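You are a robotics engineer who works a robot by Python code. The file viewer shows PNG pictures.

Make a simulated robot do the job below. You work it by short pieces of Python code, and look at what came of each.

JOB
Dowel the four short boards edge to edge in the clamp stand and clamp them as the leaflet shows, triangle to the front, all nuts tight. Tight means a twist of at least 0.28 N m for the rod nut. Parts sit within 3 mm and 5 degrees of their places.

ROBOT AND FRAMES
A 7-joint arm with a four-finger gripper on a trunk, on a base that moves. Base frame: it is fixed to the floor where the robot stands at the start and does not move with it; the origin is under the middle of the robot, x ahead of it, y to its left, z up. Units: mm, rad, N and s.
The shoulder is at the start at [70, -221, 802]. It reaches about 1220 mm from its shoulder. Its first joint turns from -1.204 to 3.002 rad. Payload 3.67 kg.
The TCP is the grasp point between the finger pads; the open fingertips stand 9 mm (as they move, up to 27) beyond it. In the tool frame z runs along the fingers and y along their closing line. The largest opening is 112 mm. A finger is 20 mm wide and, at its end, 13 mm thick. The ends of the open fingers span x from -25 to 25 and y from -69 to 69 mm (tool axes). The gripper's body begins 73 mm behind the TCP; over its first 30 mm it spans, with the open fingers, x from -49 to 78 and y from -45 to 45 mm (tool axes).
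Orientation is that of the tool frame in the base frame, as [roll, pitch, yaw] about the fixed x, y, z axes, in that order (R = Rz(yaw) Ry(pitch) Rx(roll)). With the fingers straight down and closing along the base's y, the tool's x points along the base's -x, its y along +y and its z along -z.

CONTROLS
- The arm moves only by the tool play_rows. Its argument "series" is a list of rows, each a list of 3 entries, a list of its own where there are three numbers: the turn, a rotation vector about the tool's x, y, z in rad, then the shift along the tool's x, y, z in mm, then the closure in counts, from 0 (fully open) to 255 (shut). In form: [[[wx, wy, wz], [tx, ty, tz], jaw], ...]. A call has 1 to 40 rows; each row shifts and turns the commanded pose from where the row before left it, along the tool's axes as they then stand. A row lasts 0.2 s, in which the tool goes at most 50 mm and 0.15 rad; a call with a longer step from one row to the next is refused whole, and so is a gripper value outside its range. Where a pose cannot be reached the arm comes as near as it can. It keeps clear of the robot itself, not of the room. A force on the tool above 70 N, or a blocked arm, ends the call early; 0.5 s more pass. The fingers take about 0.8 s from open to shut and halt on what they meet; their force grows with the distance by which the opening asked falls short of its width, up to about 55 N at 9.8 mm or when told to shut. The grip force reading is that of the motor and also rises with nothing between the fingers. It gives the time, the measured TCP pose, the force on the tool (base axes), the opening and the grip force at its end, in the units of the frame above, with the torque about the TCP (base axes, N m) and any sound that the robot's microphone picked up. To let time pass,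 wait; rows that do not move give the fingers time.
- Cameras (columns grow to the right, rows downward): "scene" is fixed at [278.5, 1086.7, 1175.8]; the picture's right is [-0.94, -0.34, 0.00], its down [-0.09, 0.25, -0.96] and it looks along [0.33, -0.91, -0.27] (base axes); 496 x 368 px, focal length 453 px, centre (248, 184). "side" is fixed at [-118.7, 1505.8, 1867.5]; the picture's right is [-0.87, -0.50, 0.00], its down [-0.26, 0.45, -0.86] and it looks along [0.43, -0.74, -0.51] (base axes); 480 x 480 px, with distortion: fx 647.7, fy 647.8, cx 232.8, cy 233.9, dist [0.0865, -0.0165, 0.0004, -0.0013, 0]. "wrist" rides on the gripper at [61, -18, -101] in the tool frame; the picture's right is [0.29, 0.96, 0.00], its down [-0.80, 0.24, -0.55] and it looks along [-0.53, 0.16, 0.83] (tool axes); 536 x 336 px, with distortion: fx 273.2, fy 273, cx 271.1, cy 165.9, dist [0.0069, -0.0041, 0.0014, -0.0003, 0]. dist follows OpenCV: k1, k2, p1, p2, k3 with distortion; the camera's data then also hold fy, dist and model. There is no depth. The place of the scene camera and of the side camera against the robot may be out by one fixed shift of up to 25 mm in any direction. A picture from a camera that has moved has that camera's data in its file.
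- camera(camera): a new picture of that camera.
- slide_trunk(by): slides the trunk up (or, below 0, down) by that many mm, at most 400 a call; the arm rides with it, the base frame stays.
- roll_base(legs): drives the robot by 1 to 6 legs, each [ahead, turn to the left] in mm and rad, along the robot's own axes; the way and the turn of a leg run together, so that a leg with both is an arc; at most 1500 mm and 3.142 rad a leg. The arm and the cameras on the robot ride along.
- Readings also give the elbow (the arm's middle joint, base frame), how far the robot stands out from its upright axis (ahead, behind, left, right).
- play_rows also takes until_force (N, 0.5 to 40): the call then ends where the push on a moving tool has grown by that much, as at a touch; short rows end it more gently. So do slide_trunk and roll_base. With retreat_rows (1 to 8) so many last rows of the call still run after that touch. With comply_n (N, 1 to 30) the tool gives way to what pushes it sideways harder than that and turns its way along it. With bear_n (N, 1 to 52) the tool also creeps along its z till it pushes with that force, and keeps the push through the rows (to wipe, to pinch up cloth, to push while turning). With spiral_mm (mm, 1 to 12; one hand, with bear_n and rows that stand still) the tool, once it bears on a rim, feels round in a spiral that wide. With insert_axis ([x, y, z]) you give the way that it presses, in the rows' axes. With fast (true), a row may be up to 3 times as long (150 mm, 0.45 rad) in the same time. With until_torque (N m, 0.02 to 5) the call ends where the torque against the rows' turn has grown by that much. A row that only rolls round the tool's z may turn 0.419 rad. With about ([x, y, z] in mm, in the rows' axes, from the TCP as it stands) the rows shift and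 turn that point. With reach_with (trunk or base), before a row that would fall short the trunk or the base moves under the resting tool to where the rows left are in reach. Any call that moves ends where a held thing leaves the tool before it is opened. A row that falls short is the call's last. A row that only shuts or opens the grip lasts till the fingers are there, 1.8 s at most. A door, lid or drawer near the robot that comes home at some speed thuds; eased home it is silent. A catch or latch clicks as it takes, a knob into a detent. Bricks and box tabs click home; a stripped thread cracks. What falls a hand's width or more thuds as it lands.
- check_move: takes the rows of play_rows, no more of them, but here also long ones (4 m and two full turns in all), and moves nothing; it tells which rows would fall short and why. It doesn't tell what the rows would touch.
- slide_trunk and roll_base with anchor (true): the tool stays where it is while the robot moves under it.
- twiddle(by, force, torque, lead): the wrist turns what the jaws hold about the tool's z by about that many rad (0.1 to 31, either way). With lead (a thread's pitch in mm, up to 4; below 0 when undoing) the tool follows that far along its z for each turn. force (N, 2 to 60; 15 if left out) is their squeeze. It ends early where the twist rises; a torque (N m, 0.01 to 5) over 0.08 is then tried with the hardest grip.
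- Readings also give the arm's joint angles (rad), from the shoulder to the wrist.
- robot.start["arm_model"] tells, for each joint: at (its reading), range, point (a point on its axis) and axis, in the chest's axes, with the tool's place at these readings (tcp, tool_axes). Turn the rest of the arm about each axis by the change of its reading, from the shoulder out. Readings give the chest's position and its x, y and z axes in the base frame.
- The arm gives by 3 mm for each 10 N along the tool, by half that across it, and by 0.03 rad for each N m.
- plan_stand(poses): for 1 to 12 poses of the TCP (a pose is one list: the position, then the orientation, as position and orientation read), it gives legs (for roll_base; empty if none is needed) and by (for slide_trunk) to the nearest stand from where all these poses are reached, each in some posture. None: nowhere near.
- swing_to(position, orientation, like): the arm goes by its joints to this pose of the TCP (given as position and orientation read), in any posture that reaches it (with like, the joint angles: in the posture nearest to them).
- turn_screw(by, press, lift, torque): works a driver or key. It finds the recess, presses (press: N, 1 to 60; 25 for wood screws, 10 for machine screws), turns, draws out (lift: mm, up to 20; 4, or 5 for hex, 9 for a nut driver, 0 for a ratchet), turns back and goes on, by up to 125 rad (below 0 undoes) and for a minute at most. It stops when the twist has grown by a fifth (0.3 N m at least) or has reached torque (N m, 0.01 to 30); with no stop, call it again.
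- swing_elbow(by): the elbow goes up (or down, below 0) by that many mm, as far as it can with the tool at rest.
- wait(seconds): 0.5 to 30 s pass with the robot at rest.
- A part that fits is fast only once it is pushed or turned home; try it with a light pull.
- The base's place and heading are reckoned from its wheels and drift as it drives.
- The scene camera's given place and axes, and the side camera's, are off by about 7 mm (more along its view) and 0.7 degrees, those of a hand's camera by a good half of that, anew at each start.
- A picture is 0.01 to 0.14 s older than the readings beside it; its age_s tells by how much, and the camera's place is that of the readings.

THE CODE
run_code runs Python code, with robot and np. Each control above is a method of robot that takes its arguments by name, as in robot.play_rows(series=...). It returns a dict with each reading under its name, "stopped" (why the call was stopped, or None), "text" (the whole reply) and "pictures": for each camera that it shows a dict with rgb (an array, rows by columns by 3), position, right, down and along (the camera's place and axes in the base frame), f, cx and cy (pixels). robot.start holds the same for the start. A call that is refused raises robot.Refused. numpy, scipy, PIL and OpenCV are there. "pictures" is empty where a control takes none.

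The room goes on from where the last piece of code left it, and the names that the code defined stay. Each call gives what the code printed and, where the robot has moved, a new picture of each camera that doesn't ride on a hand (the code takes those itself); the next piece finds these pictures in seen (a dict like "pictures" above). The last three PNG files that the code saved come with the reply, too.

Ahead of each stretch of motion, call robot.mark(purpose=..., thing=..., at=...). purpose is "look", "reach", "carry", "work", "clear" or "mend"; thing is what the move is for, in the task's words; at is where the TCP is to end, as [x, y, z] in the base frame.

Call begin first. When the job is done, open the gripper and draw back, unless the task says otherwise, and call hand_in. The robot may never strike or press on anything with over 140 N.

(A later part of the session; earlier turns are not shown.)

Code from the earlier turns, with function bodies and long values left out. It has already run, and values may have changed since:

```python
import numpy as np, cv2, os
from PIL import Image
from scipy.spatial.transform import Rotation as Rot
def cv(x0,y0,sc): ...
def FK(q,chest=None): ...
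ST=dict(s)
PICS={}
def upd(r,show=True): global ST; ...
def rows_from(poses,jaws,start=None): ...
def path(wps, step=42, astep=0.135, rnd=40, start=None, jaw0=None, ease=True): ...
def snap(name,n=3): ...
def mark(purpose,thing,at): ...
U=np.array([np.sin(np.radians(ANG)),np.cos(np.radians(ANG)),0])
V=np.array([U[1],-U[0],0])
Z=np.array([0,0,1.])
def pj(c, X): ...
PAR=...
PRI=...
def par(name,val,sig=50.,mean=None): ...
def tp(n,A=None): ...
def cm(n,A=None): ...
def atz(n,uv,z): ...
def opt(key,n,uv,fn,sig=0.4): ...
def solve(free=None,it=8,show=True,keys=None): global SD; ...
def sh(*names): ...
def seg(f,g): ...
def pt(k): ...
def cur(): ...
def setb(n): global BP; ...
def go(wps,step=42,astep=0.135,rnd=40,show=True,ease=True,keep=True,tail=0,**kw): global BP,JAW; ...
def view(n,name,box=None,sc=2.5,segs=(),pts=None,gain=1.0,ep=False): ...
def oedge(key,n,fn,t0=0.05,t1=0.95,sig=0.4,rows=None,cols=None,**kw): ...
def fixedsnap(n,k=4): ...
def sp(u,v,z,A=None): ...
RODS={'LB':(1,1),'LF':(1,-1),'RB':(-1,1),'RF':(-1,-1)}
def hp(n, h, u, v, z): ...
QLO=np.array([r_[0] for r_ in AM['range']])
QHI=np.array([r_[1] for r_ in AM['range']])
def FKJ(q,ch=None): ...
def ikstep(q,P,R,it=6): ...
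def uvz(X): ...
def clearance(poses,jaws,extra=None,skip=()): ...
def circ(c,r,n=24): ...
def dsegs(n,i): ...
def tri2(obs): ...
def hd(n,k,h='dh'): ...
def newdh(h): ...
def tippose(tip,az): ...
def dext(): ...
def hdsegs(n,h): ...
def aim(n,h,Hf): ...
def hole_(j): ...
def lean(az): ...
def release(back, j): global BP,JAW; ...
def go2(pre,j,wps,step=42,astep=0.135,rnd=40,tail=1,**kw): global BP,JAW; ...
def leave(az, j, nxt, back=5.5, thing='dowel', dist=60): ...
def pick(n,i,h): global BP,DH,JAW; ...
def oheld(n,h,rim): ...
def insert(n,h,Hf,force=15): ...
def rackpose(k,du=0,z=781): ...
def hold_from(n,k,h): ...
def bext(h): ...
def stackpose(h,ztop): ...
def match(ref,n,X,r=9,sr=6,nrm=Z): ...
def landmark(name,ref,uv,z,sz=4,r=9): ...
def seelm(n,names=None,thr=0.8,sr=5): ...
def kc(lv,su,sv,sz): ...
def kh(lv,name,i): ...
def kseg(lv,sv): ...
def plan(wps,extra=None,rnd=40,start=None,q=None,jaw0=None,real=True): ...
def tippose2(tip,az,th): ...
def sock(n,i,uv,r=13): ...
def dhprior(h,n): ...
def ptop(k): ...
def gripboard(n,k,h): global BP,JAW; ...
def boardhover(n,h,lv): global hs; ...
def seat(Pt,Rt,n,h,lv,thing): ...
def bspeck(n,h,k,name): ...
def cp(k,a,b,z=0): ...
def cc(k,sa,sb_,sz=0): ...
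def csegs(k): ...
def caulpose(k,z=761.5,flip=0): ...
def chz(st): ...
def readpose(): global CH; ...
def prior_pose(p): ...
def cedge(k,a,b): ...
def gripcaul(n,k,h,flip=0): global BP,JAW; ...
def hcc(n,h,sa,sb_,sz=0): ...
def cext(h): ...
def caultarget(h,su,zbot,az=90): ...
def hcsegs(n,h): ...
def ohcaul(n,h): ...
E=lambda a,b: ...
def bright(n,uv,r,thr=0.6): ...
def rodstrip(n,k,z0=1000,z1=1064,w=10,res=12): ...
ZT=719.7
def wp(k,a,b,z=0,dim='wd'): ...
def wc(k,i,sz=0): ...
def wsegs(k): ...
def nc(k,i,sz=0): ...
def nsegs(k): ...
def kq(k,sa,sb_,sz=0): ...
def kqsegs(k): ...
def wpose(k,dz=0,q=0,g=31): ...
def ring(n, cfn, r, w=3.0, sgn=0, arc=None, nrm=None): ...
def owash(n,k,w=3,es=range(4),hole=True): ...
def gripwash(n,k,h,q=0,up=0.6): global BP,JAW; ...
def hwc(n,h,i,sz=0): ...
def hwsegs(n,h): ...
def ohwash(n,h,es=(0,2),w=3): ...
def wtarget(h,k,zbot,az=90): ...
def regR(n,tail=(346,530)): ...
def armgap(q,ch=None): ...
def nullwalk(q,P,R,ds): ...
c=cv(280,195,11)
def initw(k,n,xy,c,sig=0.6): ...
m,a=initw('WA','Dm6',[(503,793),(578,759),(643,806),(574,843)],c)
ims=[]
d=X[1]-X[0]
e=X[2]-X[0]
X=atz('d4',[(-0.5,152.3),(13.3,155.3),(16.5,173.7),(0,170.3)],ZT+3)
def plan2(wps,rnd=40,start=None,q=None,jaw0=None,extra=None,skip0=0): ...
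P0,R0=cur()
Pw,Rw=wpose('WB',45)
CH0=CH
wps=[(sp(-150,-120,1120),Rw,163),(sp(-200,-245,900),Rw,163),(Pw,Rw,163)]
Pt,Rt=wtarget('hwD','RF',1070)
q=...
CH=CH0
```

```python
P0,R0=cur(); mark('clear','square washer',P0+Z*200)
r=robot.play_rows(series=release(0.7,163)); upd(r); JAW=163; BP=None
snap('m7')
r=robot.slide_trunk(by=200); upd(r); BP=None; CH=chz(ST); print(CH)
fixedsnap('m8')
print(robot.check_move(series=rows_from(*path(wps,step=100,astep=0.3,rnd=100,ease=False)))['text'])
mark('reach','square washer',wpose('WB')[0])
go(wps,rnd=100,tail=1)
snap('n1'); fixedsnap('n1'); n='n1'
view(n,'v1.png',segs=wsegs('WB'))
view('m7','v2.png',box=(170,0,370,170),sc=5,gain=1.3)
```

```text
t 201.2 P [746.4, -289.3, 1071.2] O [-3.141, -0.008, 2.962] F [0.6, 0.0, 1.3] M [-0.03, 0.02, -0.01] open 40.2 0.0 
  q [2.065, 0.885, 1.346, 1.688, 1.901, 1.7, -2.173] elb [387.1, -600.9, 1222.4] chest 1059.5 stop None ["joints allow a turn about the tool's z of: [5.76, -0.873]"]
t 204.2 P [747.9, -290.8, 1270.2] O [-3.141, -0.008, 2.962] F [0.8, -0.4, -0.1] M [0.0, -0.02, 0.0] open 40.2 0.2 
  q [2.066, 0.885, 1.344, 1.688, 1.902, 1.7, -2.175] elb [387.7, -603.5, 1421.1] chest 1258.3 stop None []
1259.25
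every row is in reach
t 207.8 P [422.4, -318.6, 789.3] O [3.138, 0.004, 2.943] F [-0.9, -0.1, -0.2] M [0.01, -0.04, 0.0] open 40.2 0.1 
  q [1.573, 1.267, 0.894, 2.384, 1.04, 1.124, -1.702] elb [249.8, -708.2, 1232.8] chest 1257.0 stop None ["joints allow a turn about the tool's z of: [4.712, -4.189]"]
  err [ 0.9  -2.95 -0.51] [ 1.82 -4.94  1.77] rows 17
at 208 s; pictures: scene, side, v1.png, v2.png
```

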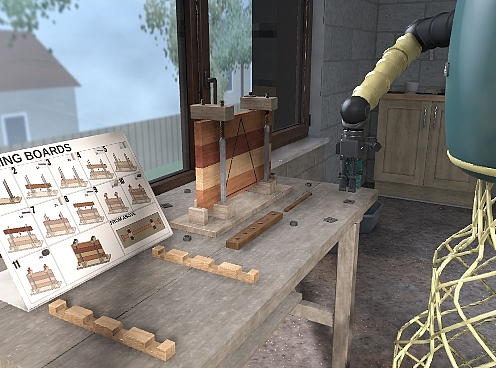

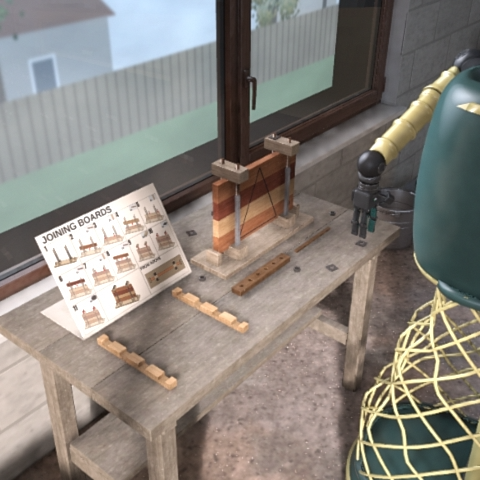

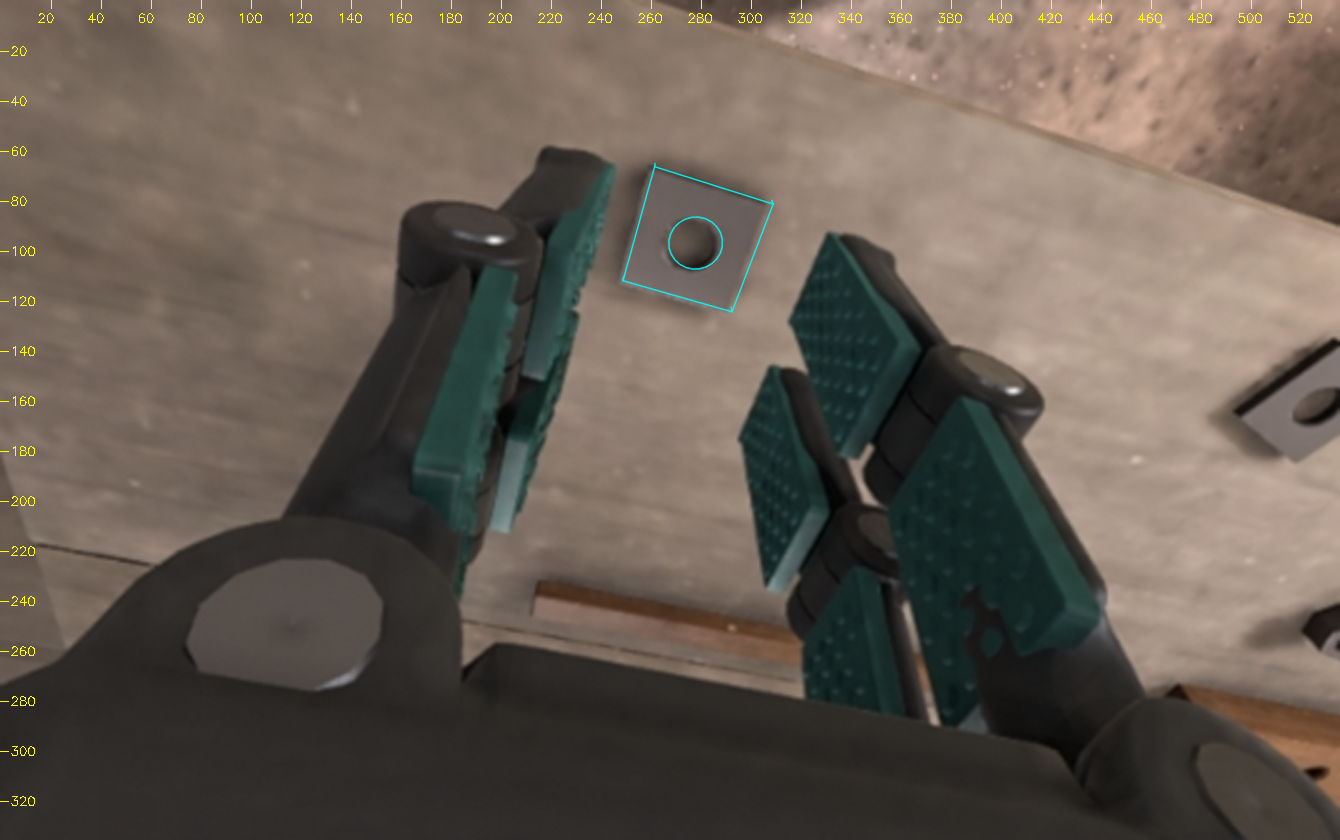

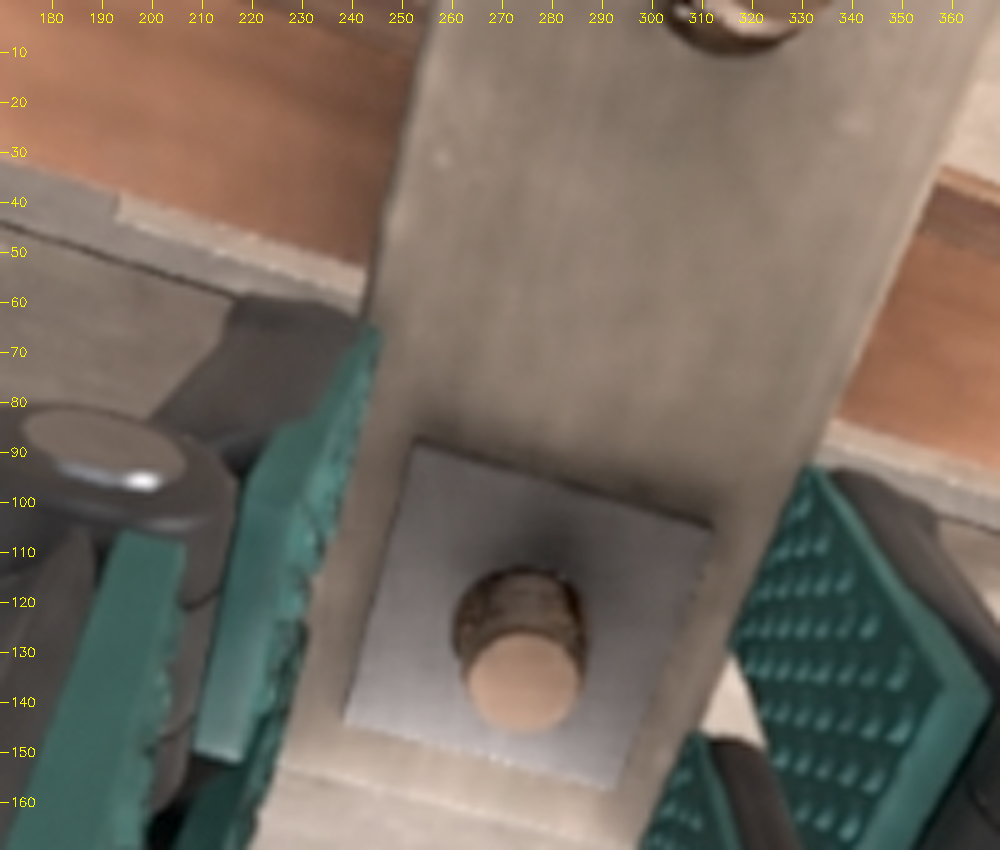

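```python
n='n1'; owash(n,'WB',w=4); solve(free=['WB','p_n1']); owash(n,'WB',w=2); solve(free=['WB','p_n1']); sh('WB','p_n1'); print(tp(n)[0])
view(n,'v2.png',box=(480,120,536,200),sc=10,segs=wsegs('WA'))
def downwash(n,k,n2,q=0):
    setb(n); P,R=wpose(k,1.7,q,g=41)
    go([(P+Z*4,R,163)],step=25,show=False)
    r=go([(P-Z*2.5,R,163)],step=1.7,ease=False,until_force=2.5)
    snap(n2); owash(n2,k,w=4); solve(free=[k,'p_'+n,'p_'+n2]); print(tp(n2)[0],P)
    view(n2,'v1.png',box=(180,40,400,260),sc=4,segs=wsegs(k))
downwash('n1','WB','n2')
```

```text
hole [-1.88  0.72] 6.69 0.08 48
hole [ 0.31 -0.3 ] 6.68 0.09 48
WB [ 422.55 -316.22 2947.69] +- [ 0.63  0.61 10.96]
p_n1 [-0.02  0.03 -0.07  0.06  0.11  0.  ] +- [0.59 0.59 0.49 1.3  1.3  1.3 ]
[ 422.57 -317.77  790.09]
t 210.5 P [423.2, -315.6, 746.5] O [-3.141, -0.003, 2.946] F [-0.5, -0.7, 1.3] M [-0.01, -0.03, -0.03] open 40.2 0.4 
  q [1.515, 1.215, 0.869, 2.332, 0.986, 1.068, -1.667] elb [276.8, -699.7, 1214.4] chest 1253.4 stop stopped in row 5: the force on the tool changed by as much as was asked; the commanded pose now lies on the row's line, as far along as the tool got ["joints allow a turn about the tool's z of: [4.712, -4.189]", "stopped in row 5: the force on the tool changed by as much as was asked; the commanded pose now lies on the row's line, as far along as the tool got"]
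  err [0.22 1.16 2.47] [ 0.22  2.93 -2.24] rows 6
hole [0.74 0.25] 6.87 0.09 48
[ 422.91 -315.42  747.42] [ 422.55 -316.22  747.36]
at 210 s; pictures: scene, side, v2.png, v1.png
```

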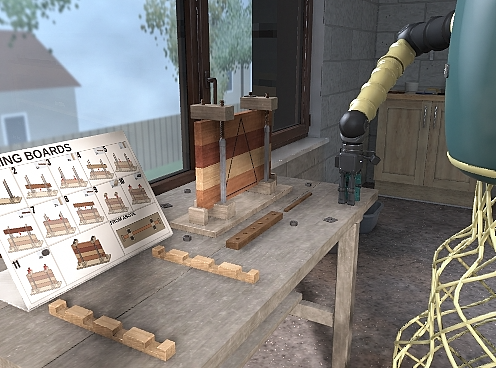

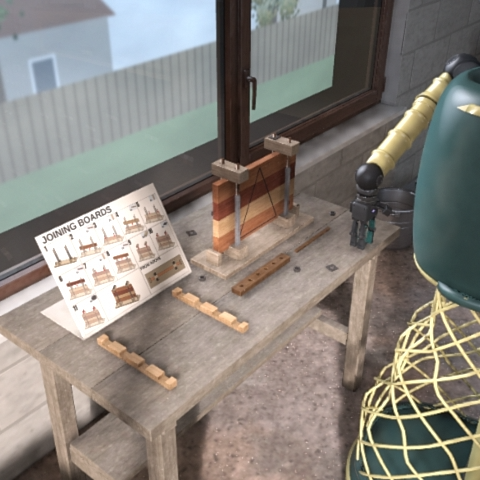

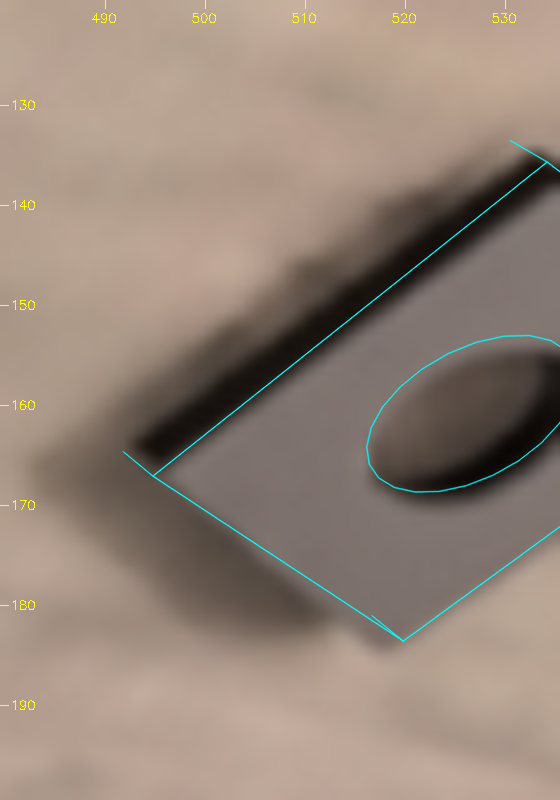

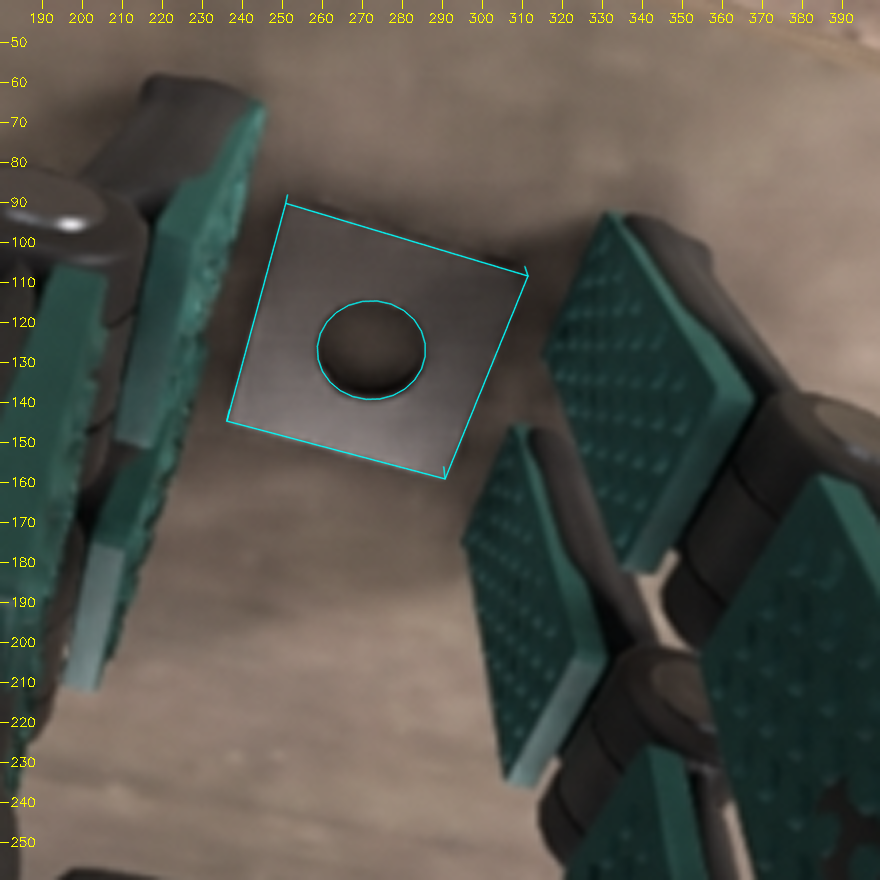

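```python
gripwash('n2','WB','hwB'); snap('n3'); ohwash('n3','hwB',es=(2,)); solve(free=['hwB']); sh('hwB')
assert 28<ST['opening']<31
CH=chz(ST); P0,R0=cur(); Pt,Rt=wtarget('hwB','RF',1066)
wps=[(P0+Z*70,R0),(sp(-190,-210,930),R0),(sp(-140,-120,1120),Rt),(Pt+Z*16-V*15,Rt),(Pt,Rt)]
plan2(wps,rnd=60)
mark('carry','square washer',wtarget('hwB','RF',1043.1)[0])
go(wps,rnd=60,tail=1)
snap('n4'); n='n4'
def ksegs(k): return kqsegs(k)+[kseg(3,1)(PAR),kseg(3,-1)(PAR)]+sum([circ(PAR['t'+r],5) for r in RODS if r[0]==k[1]],[])
view(n,'v1.png',segs=hwsegs(n,'hwB')+ksegs('kR'))
```

```text
washer in tool [ 0.02 -0.61 24.51] [-0.34 -3.54  2.64]
t 211.6 P [422.9, -315.5, 746.8] O [3.141, -0.002, 2.945] F [0.0, 0.8, 0.4] M [-0.03, -0.01, 0.01] open 30.1 53.8 
  q [1.515, 1.216, 0.867, 2.332, 0.984, 1.066, -1.667] elb [274.9, -698.5, 1218.9] chest 1253.4 stop None ["joints allow a turn about the tool's z of: [4.712, -4.189]"]
hole [-0.29  0.76] 6.9 0.07 48
hwB [-0.44 -0.03 24.85 -0.24 -5.81  0.24] +- [0.26 0.17 0.44 7.85 7.75 5.81]
clear {'table': (15.9, 0), 'caulR': (23.9, 33), 'RB': (32.2, 33), 'RF': (9.5, 33)} of 34
arm (193, 'caulR') margins [0.95 1.28 1.35 0.1  1.08 0.51 0.96] end [ 1.96  0.99  1.21  1.95  1.76  1.46 -2.05] elbow [ 367. -636. 1361.]
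every row is in reach
t 215.2 P [683.0, -277.4, 1095.7] O [-3.14, -0.006, 2.96] F [0.4, -0.5, -0.1] M [-0.01, 0.02, 0.03] open 30.1 54.1 
  q [1.981, 0.981, 1.182, 1.958, 1.765, 1.45, -2.039] elb [365.9, -633.1, 1368.4] chest 1256.5 stop None ["joints allow a turn about the tool's z of: [5.061, -0.873]"]
  err [-1.68  2.17  3.55] [-1.08 -1.78 -0.71] rows 16
at 215 s; pictures: scene, side, v1.png
```

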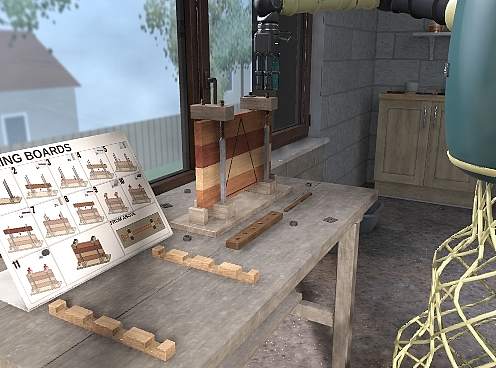

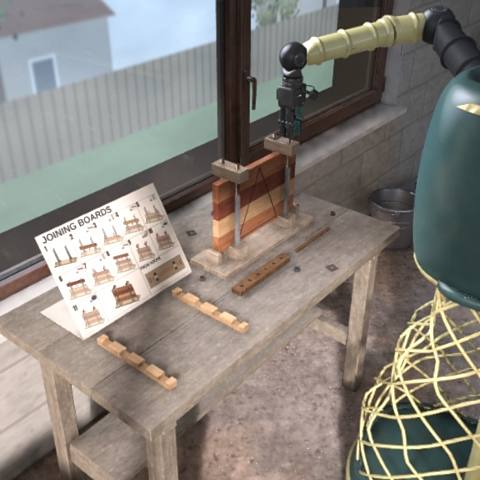

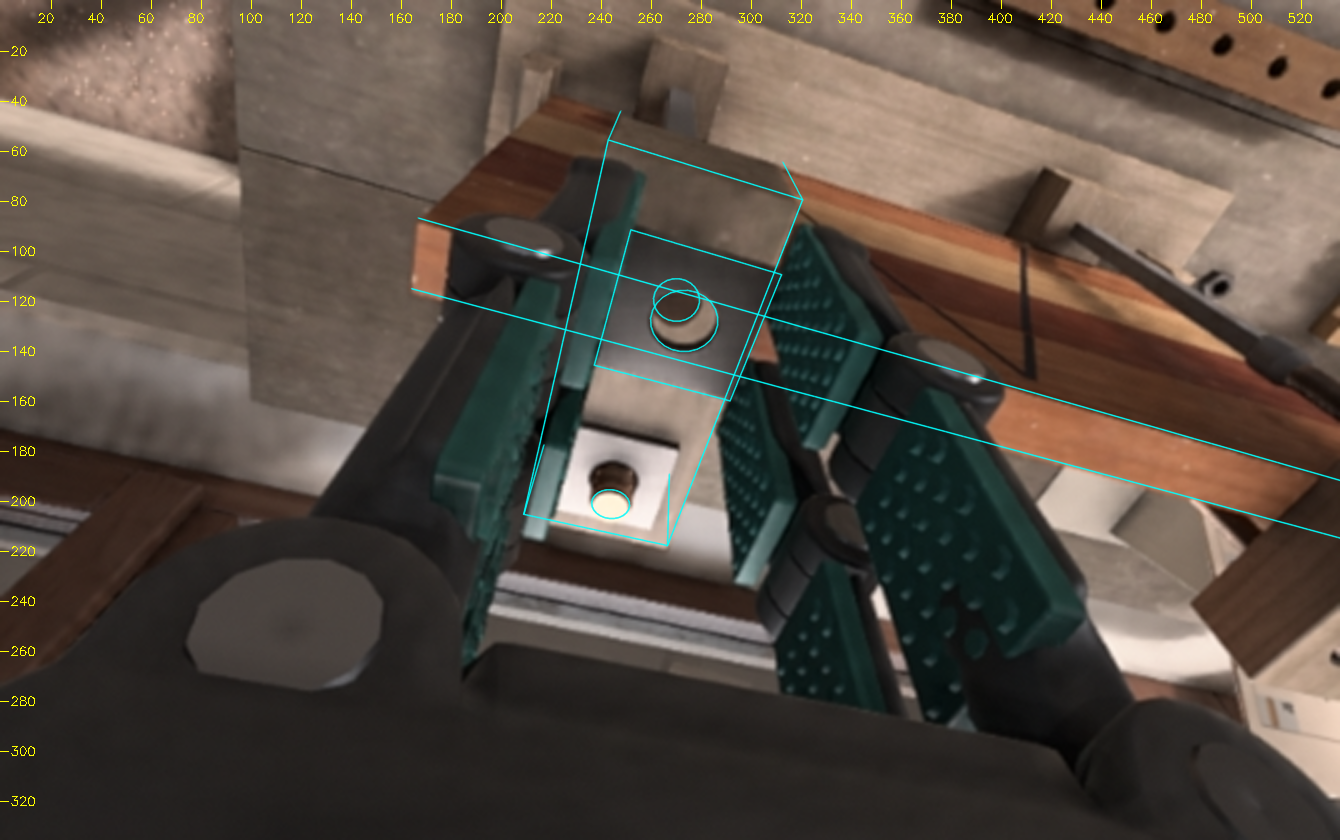

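```python
n='n4'
def otop(n,k,w=2.5,sgn=0,arc=None,sig=0.35):
    u,r_,s_,m_=ring(n,pt('t'+k),5,w,sgn,arc); print(k,(u-pj(cm(n),PAR['t'+k])[0]).round(2),round(r_,2),round(s_,2),m_); opt('t'+k+n,n,u,pt('t'+k),sig)
oedge(n+'e1b',n,kseg(3,1),0.02,0.98,cols=(400,490),w=4); oedge(n+'e2b',n,kseg(3,-1),0.02,0.98,cols=(405,515),w=4)
oedge(n+'e1',n,kseg(3,1),0.002,0.98,cols=(166,178),w=3,step=1); oedge(n+'e2',n,kseg(3,-1),0.002,0.98,cols=(169,181),w=3,step=1)
oedge(n+'e3',n,seg(kc(3,-1,1,0),kc(3,-1,-1,0)),0.1,0.9,w=4)
otop(n,'RB',sgn=-1); otop(n,'RF',sgn=1,arc=(-70,60),w=2)
solve(free=['p_n4','tRF','tRB']); sh('p_n4'); print(uvz(PAR['tRF']),uvz(PAR['tRB']))
P,R=tp(n); Pt,Rt=wtarget('hwB','RF',1066); print(uvz(P)-uvz(Pt),Rot.from_matrix(R@Rt.T).as_rotvec()*1e3)
view(n,'v1.png',box=(205,45,330,225),sc=6,segs=hwsegs(n,'hwB')+ksegs('kR'),ep=True,gain=1.3)
```

```text
no edge n4e1
no edge n4e2
RB [-0.15  0.49] 4.47 0.05 34
RF [-0.28  2.65] 4.72 0.04 36
  res tRFl4 [0.  1.3]
p_n4 [-0.88  0.11  0.06  0.01 -0.11 -0.06] +- [0.27 0.17 0.39 1.2  1.25 1.02]
[-130.18  -30.05 1059.  ] [-130.28   30.23 1058.73]
[ 1.   -2.84  2.89] [-1.49 -1.49 -1.22]
at 215 s; pictures: v1.png
```

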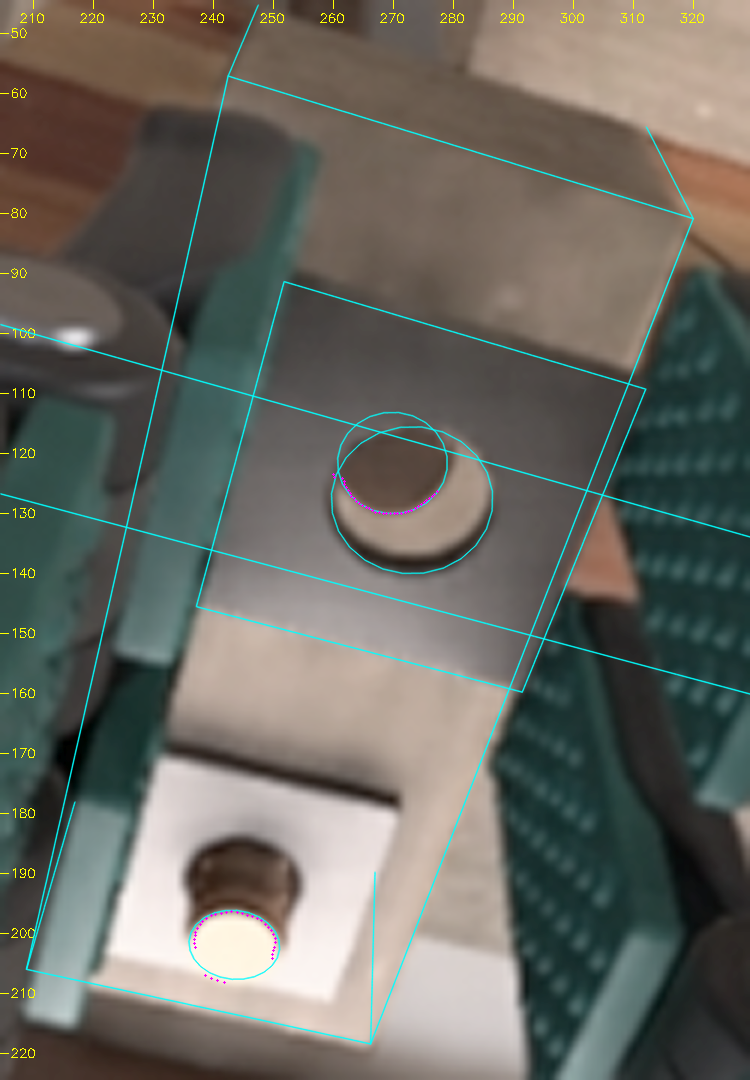

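```python
setb('n4'); Pa,Rt=wtarget('hwB','RF',1060.5)
r=go([(Pa+Z*4,Rt),(Pa,Rt)],step=3,rnd=0,ease=False,tail=1)
snap('n5'); n='n5'
def regF(n,side,other=True):
    if side=='R':
        oedge(n+'e1b',n,kseg(3,1),0.02,0.98,cols=(402,490),w=4); oedge(n+'e2b',n,kseg(3,-1),0.02,0.98,cols=(405,515),w=4)
        oedge(n+'e3',n,seg(kc(3,-1,1,0),kc(3,-1,-1,0)),0.1,0.9,w=4)
    if other: otop(n,side+'B',sgn=-1)
    solve(free=['p_'+n])
regF(n,'R'); otop(n,'RF',sgn=1,arc=(-90,80),w=2); solve(free=['p_n5']); sh('p_n5')
print('washer',uvz(hp(n,'hwB',0,0,-3.2)(PAR)),'rod',uvz(PAR['tRF']))
view(n,'v1.png',box=(205,45,330,225),sc=6,segs=hwsegs(n,'hwB')+ksegs('kR'),ep=True,gain=1.3)
```

```text
t 216.2 P [686.3, -278.7, 1084.7] O [-3.14, -0.007, 2.96] F [0.5, -0.4, -0.5] M [-0.03, -0.05, -0.01] open 30.1 53.8 
  q [1.97, 0.979, 1.173, 1.953, 1.756, 1.438, -2.042] elb [368.5, -634.1, 1365.6] chest 1256.5 stop None ["joints allow a turn about the tool's z of: [5.061, -0.873]"]
  err [ 0.7   0.63 -2.75] [-1.44  0.23 -1.14] rows 5
RB [0.63 0.36] 5.11 0.06 38
RF [-0.53 -1.79] 5.65 0.1 36
  res tRFn5 [0.3 1.2]
p_n5 [-0.16 -0.38  0.44 -1.16  0.83  0.32] +- [0.24 0.13 0.34 1.2  1.24 0.98]
washer [-130.01  -29.49 1057.75] rod [-130.18  -30.05 1059.  ]
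at 216 s; pictures: scene, side, v1.png
```

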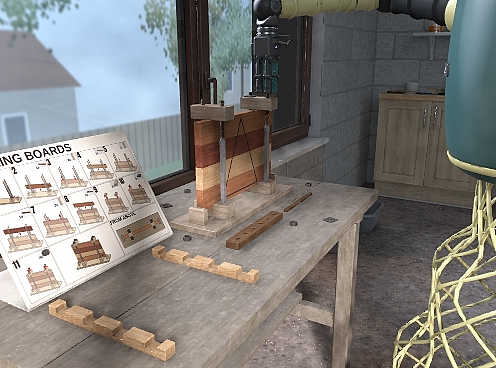

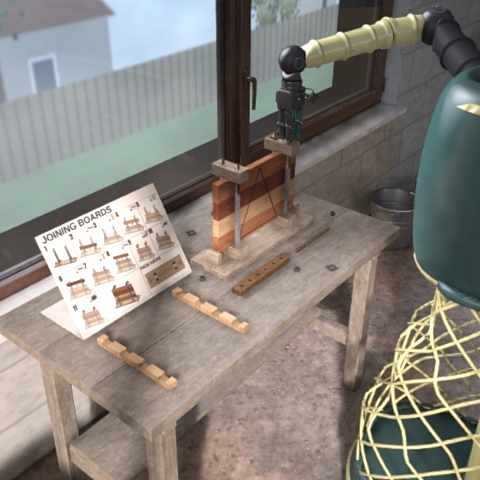

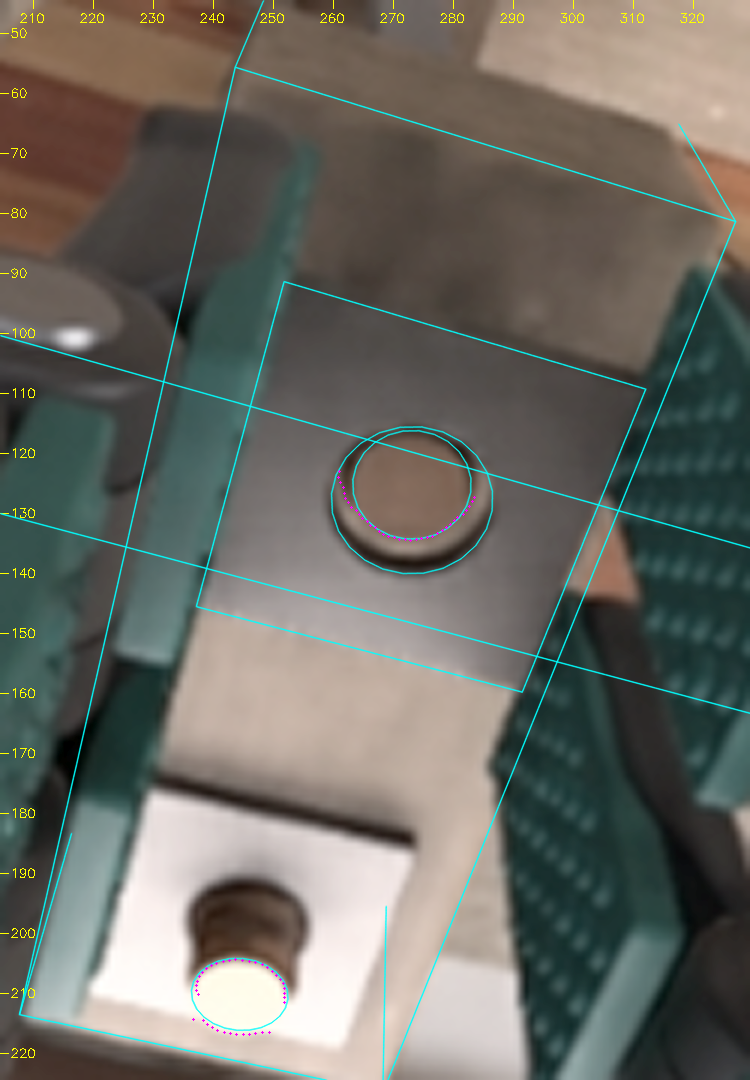

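```python
setb('n5'); P,R=cur(); d=-0.4*V-0.15*U
dz=hp('n5','hwB',0,0,-3.2)(PAR)[2]-1043.5
r=go([(P+d-Z*2,R),(P+d-Z*dz,R)],step=3.5,until_force=3,rnd=0)
snap('n6'); n='n6'; print(uvz(hp(n,'hwB',0,0,-3.2)(PAR)))
view(n,'v1.png',box=(205,45,350,245),sc=5,segs=hwsegs(n,'hwB')+ksegs('kR'),gain=1.3)
PAR['WA'][:2]+=[1.0,0.3]
P0,R0=cur(); Pw,Rw=wpose('WA',45); print(uvz(Pw))
wps=[(P0+Z*45,R0,163),(sp(-100,-130,1100),Rw,163),(sp(-40,-250,890),Rw,163),(Pw,Rw,163)]
q=plan2(wps,jaw0=163,skip0=2,rnd=80)
```

```text
t 218.4 P [685.6, -278.4, 1072.0] O [-3.14, -0.006, 2.958] F [-0.1, -0.2, 1.0] M [0.0, -0.03, -0.03] open 30.1 53.6 
  q [1.955, 0.977, 1.162, 1.955, 1.74, 1.419, -2.039] elb [371.8, -635.8, 1364.4] chest 1256.5 stop stopped in row 7: the force on the tool changed by as much as was asked; the commanded pose now lies on the row's line, as far along as the tool got ["joints allow a turn about the tool's z of: [5.061, -0.873]", "stopped in row 7: the force on the tool changed by as much as was asked; the commanded pose now lies on the row's line, as far along as the tool got"]
  err [0.3  0.89 0.56] [ 0.82 -0.34 -0.8 ] rows 7
[-129.46  -29.3  1043.42]
[ -26.27 -286.08  791.16]
clear {'caulR': (39.0, 4), 'RF': (28.4, 2)} of 31
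arm (193, 'caulR') margins [0.94 1.17 1.38 0.15 1.08 0.54 0.96] end [ 1.56  0.76  0.95  2.33  1.1   1.14 -1.03] elbow [ 465. -560. 1230.]
every row is in reach
at 218 s; pictures: scene, side, v1.png
```

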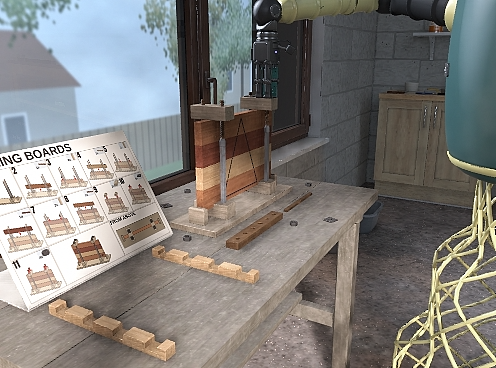

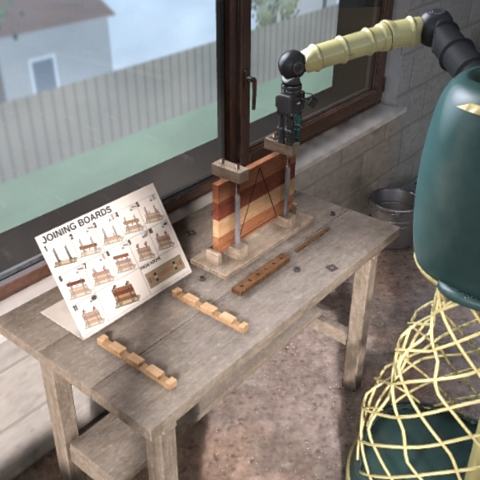

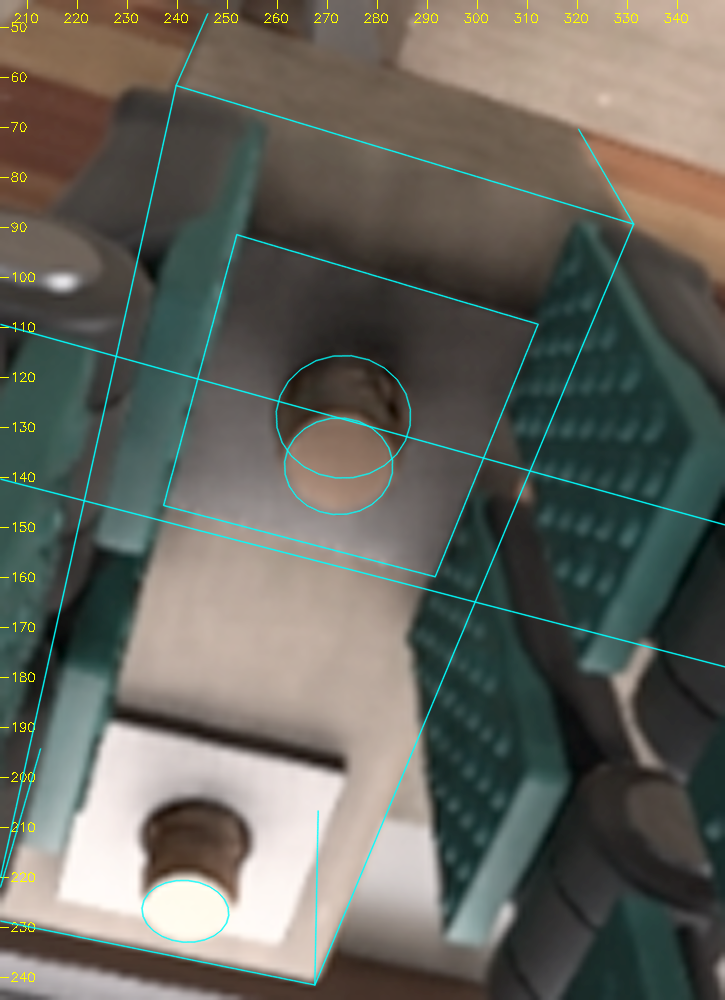

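```python
mark('clear','square washer',P0+Z*45)
r=robot.play_rows(series=release(0.4,163)); upd(r,False); JAW=163
snap('n7')
mark('reach','square washer',wpose('WA')[0])
go(wps,rnd=80,tail=1); CH=chz(ST)
snap('o1'); fixedsnap('o1'); n='o1'
owash(n,'WA',w=5); solve(free=['WA','p_o1']); owash(n,'WA',w=2); solve(free=['WA','p_o1']); sh('WA','p_o1'); print(tp(n)[0])
view(n,'v1.png',segs=wsegs('WA'))
```

```text
t 222.2 P [451.8, -128.6, 789.9] O [-3.138, 0.0, 2.712] F [0.3, 1.0, 0.1] M [0.03, 0.0, 0.02] open 40.1 0.0 
  q [1.609, 0.756, 0.937, 2.354, 1.138, 1.136, -1.026] elb [468.1, -554.7, 1227.2] chest 1237.1 stop None ["joints allow a turn about the tool's z of: [4.712, -4.363]"]
  err [-0.75  2.21  4.5 ] [-3.39  2.12  1.42] rows 15
hole [-0.21  0.37] 6.76 0.1 48
  res WAo1e0 (np.float64(1.07), np.float64(0.14))
  res WAo1e2 (np.float64(1.03), np.float64(0.13))
hole [0.15 0.55] 6.71 0.1 48
  res WAo1e0 (np.float64(1.1), np.float64(0.12))
  res WAo1e2 (np.float64(1.05), np.float64(0.12))
WA [ 451.9  -130.92 2635.47] +- [ 0.63  0.61 12.03]
p_o1 [-0.01 -0.   -1.21  0.16  0.26  0.01] +- [0.59 0.59 0.51 1.3  1.3  1.3 ]
[ 451.89 -128.92  793.06]
at 222 s; pictures: scene, side, v1.png
```

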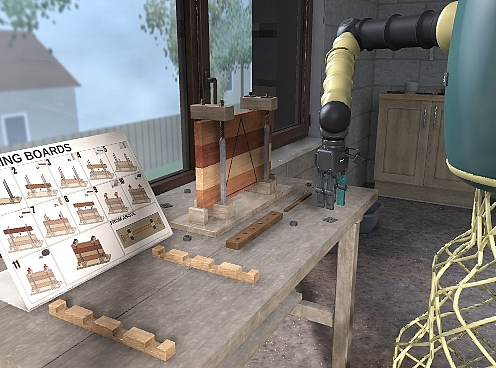

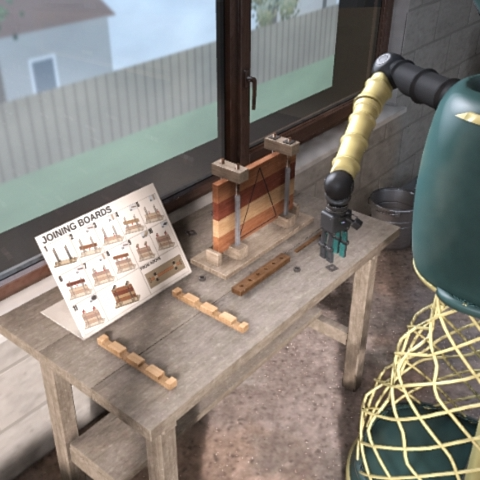

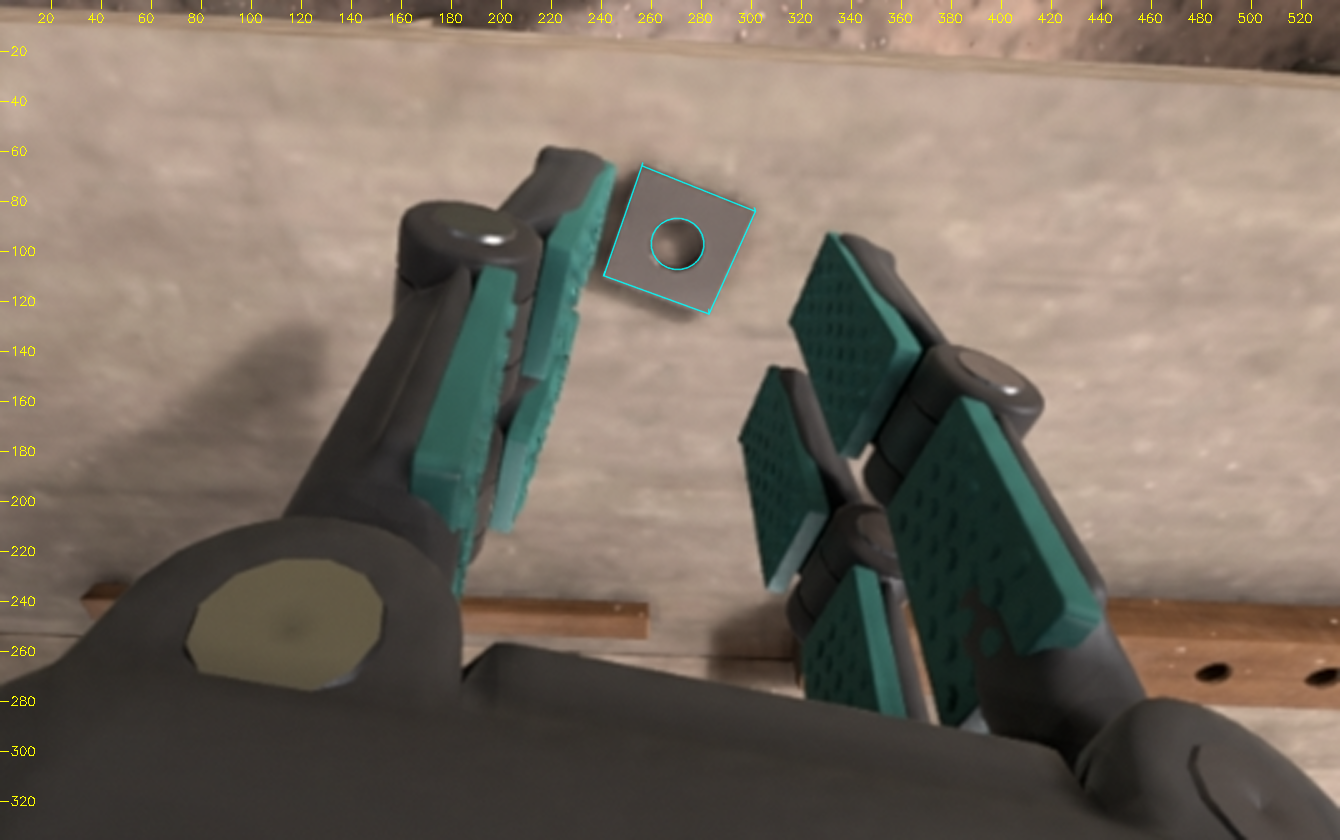

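```python
print(ST['trunk travel left (down, up)'],ST['chest position'],ST['chest axes'],FK(ST['joint angles'])[0],ST['position'])
PRI['p_o1']=(PRI['p_o1'][0],np.array([.6,.6,4,1.3,1.3,1.3])); solve(free=['WA','p_o1']); sh('WA','p_o1'); print(tp('o1')[0])
for n in['m1','m2','m4','m5','n1','n2','n4','n5','o1']:
    st=PICS[n]['st']; print(n,tp(n)[0].round(1),st['position'],FK(st['joint angles'],[0.1,0,st['chest position'][2]])[0].round(1),st['chest position'][2],1392.2-st['trunk travel left (down, up)'][1])
```

```text
[-704.0, 136.0] [0.2, 0.6, 1237.1] [[1.0, 0.0, -0.0002], [0.0, 1.0, 0.0004], [0.0002, -0.0004, 1.0]] [ 451.61 -127.68  791.87] [451.8, -128.6, 789.9]
WA [ 450.74 -130.71 2635.16] +- [ 0.67  0.61 11.74]
p_o1 [ 0.02 -0.01 -4.81  0.17  0.15  0.01] +- [0.59 0.59 0.87 1.3  1.3  1.3 ]
[ 451.92 -128.93  789.46]
m1 [ 923.4 -515.2  791.6] [924.1, -514.3, 791.0] [ 921.9 -514.7  791.1] 1055.3 1059.2
m2 [ 922.5 -514.4  747.6] [922.0, -514.2, 746.2] [ 922.  -513.1  748. ] 1055.3 1056.2
m4 [ 743.5 -291.2 1099.7] [742.5, -290.8, 1099.2] [ 743.4 -290.  1099. ] 1059.6 1062.2
m5 [ 744.4 -289.7 1087.1] [745.5, -290.2, 1085.2] [ 744.7 -288.7 1086.7] 1059.6 1060.2
n1 [ 422.7 -317.6  790.1] [422.4, -318.6, 789.3] [ 422.8 -316.9  790.4] 1257.0 1260.2
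n2 [ 422.9 -315.4  747.4] [423.2, -315.6, 746.5] [ 422.2 -314.2  747.8] 1253.4 1254.2
n4 [ 682.7 -277.6 1096.9] [683.0, -277.4, 1095.7] [ 683.4 -276.3 1097.7] 1256.5 1260.2
n5 [ 685.9 -278.9 1085.8] [686.3, -278.7, 1084.7] [ 685.6 -277.8 1087.1] 1256.5 1256.2
o1 [ 451.9 -128.9  789.5] [451.8, -128.6, 789.9] [ 451.5 -128.3  791.9] 1237.1 1256.2
at 222 s; pictures: none, as the robot has not moved
```

```python
def chz(st): return st['chest position'][2]
CH=chz(ST)
downwash('o1','WA','o2')
```

```text
t 224.9 P [451.3, -131.9, 747.3] O [3.141, 0.0, 2.632] F [-0.6, 0.8, 0.6] M [0.01, 0.03, -0.02] open 40.1 0.0 
  q [1.541, 0.744, 0.909, 2.307, 1.054, 1.103, -0.934] elb [468.4, -554.0, 1202.2] chest 1237.1 stop stopped in row 6: the force on the tool changed by as much as was asked; the commanded pose now lies on the row's line, as far along as the tool got ["joints allow a turn about the tool's z of: [4.189, -4.363]", "stopped in row 6: the force on the tool changed by as much as was asked; the commanded pose now lies on the row's line, as far along as the tool got"]
  err [ 0.36 -1.35  2.9 ] [-0.43 -1.12 -3.62] rows 6
hole [-0.21  3.95] 6.92 0.12 48
  res WAo2e0 (np.float64(1.21), np.float64(0.13))
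  res WAo2e2 (np.float64(0.96), np.float64(0.1))
  res WAo2h [ 0.4 -1.2]
[ 450.54 -132.24  746.47] [ 450.74 -130.71  747.36]
at 225 s; pictures: scene, side, v1.png
```

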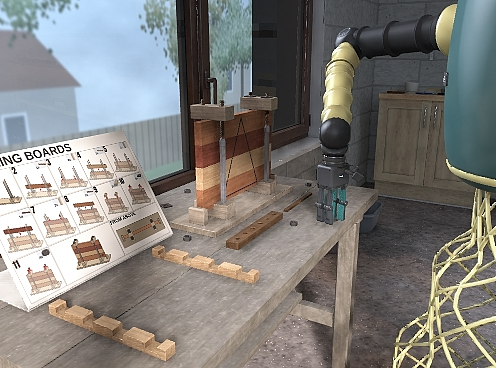

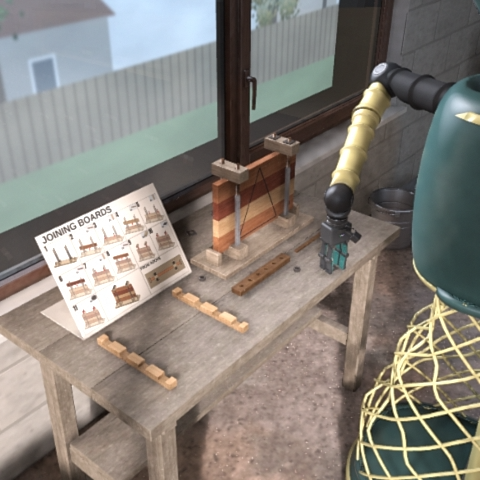

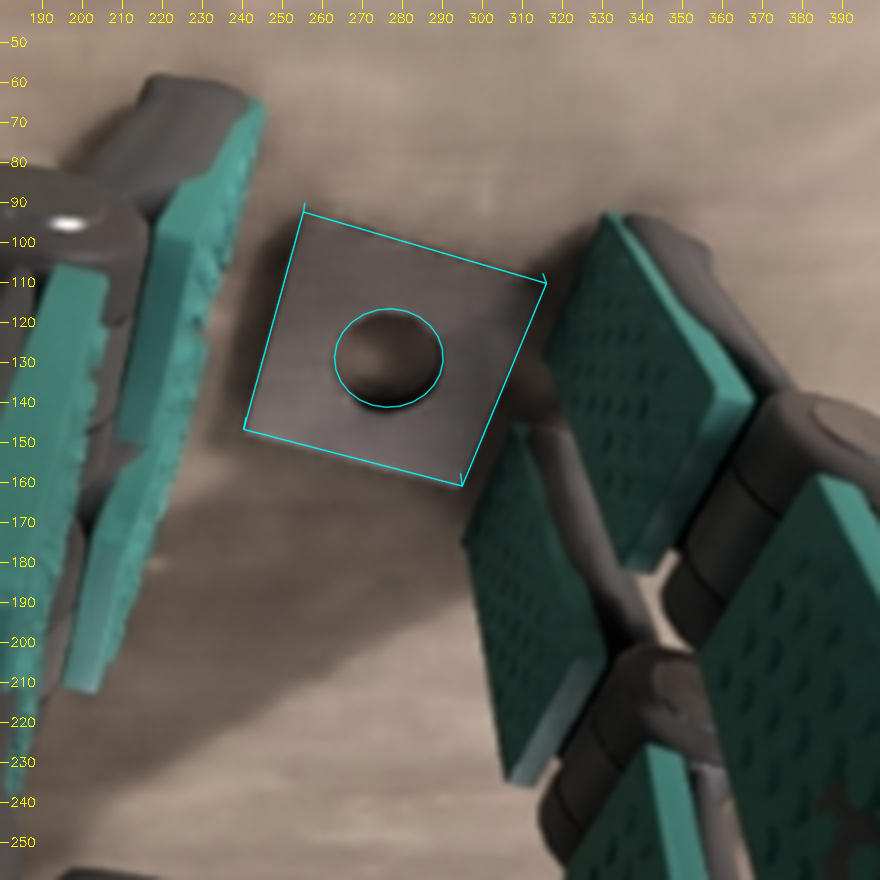

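```python
for n in('o1','o2'): oedge('WA%se0'%n,n,seg(wc('WA',0,1),wc('WA',1,1)),0.12,0.88,w=3)
solve(free=['WA','p_o1','p_o2']); print(tp('o2')[0])
gripwash('o2','WA','hwA',up=0.4); snap('o3'); ohwash('o3','hwA',es=(2,)); solve(free=['hwA']); sh('hwA')
assert 28<ST['opening']<31
CH=chz(ST); P0,R0=cur(); Pt,Rt=wtarget('hwA','LF',1066)
wps=[(P0+Z*70,R0),(sp(20,-220,930),R0),(sp(110,-120,1120),Rt),(Pt+Z*16-V*15,Rt),(Pt,Rt)]
plan2(wps,rnd=60)
mark('carry','square washer',wtarget('hwA','LF',1043.1)[0])
go(wps,rnd=60,tail=2)
snap('o4'); n='o4'
view(n,'v1.png',segs=hwsegs(n,'hwA')+ksegs('kL'))
```

```text
[ 450.57 -132.23  747.21]
washer in tool [-0.81  1.77 24.31] [ 0.07  1.12 -2.7 ]
t 226.0 P [451.3, -132.1, 747.6] O [3.141, 0.0, 2.632] F [-0.8, 0.5, 0.7] M [0.01, -0.03, -0.04] open 30.2 54.4 
  q [1.541, 0.744, 0.909, 2.307, 1.054, 1.101, -0.934] elb [471.5, -553.4, 1200.8] chest 1237.1 stop None ["joints allow a turn about the tool's z of: [4.189, -4.363]"]
hole [ 0.18 -0.04] 6.87 0.08 46
hwA [-0.8   0.05 24.64 -0.    0.31  0.  ] +- [0.26 0.17 0.44 7.84 7.73 5.8 ]
clear {'table': (15.3, 0), 'caulL': (23.8, 35), 'LB': (32.8, 35), 'LF': (9.4, 35)} of 36
arm (188, 'caulR') margins [1.   0.92 1.26 0.14 1.   0.59 1.22] end [ 1.91  0.52  1.28  1.76  1.84  1.41 -1.78] elbow [ 516. -449. 1383.]
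every row is in reach
t 229.6 P [730.5, -23.0, 1093.6] O [-3.141, 0.004, 2.963] F [-1.1, 0.5, 0.0] M [-0.01, 0.02, 0.02] open 30.2 54.7 
  q [1.908, 0.515, 1.274, 1.765, 1.833, 1.396, -1.778] elb [518.5, -447.7, 1387.4] chest 1244.1 stop None ['mean force: [0.14, -0.21, -0.43]', "joints allow a turn about the tool's z of: [5.411, -1.222]"]
  err [-0.79  1.    0.15] [-1.22 -3.76  1.84] rows 17
at 230 s; pictures: scene, side, v1.png
```

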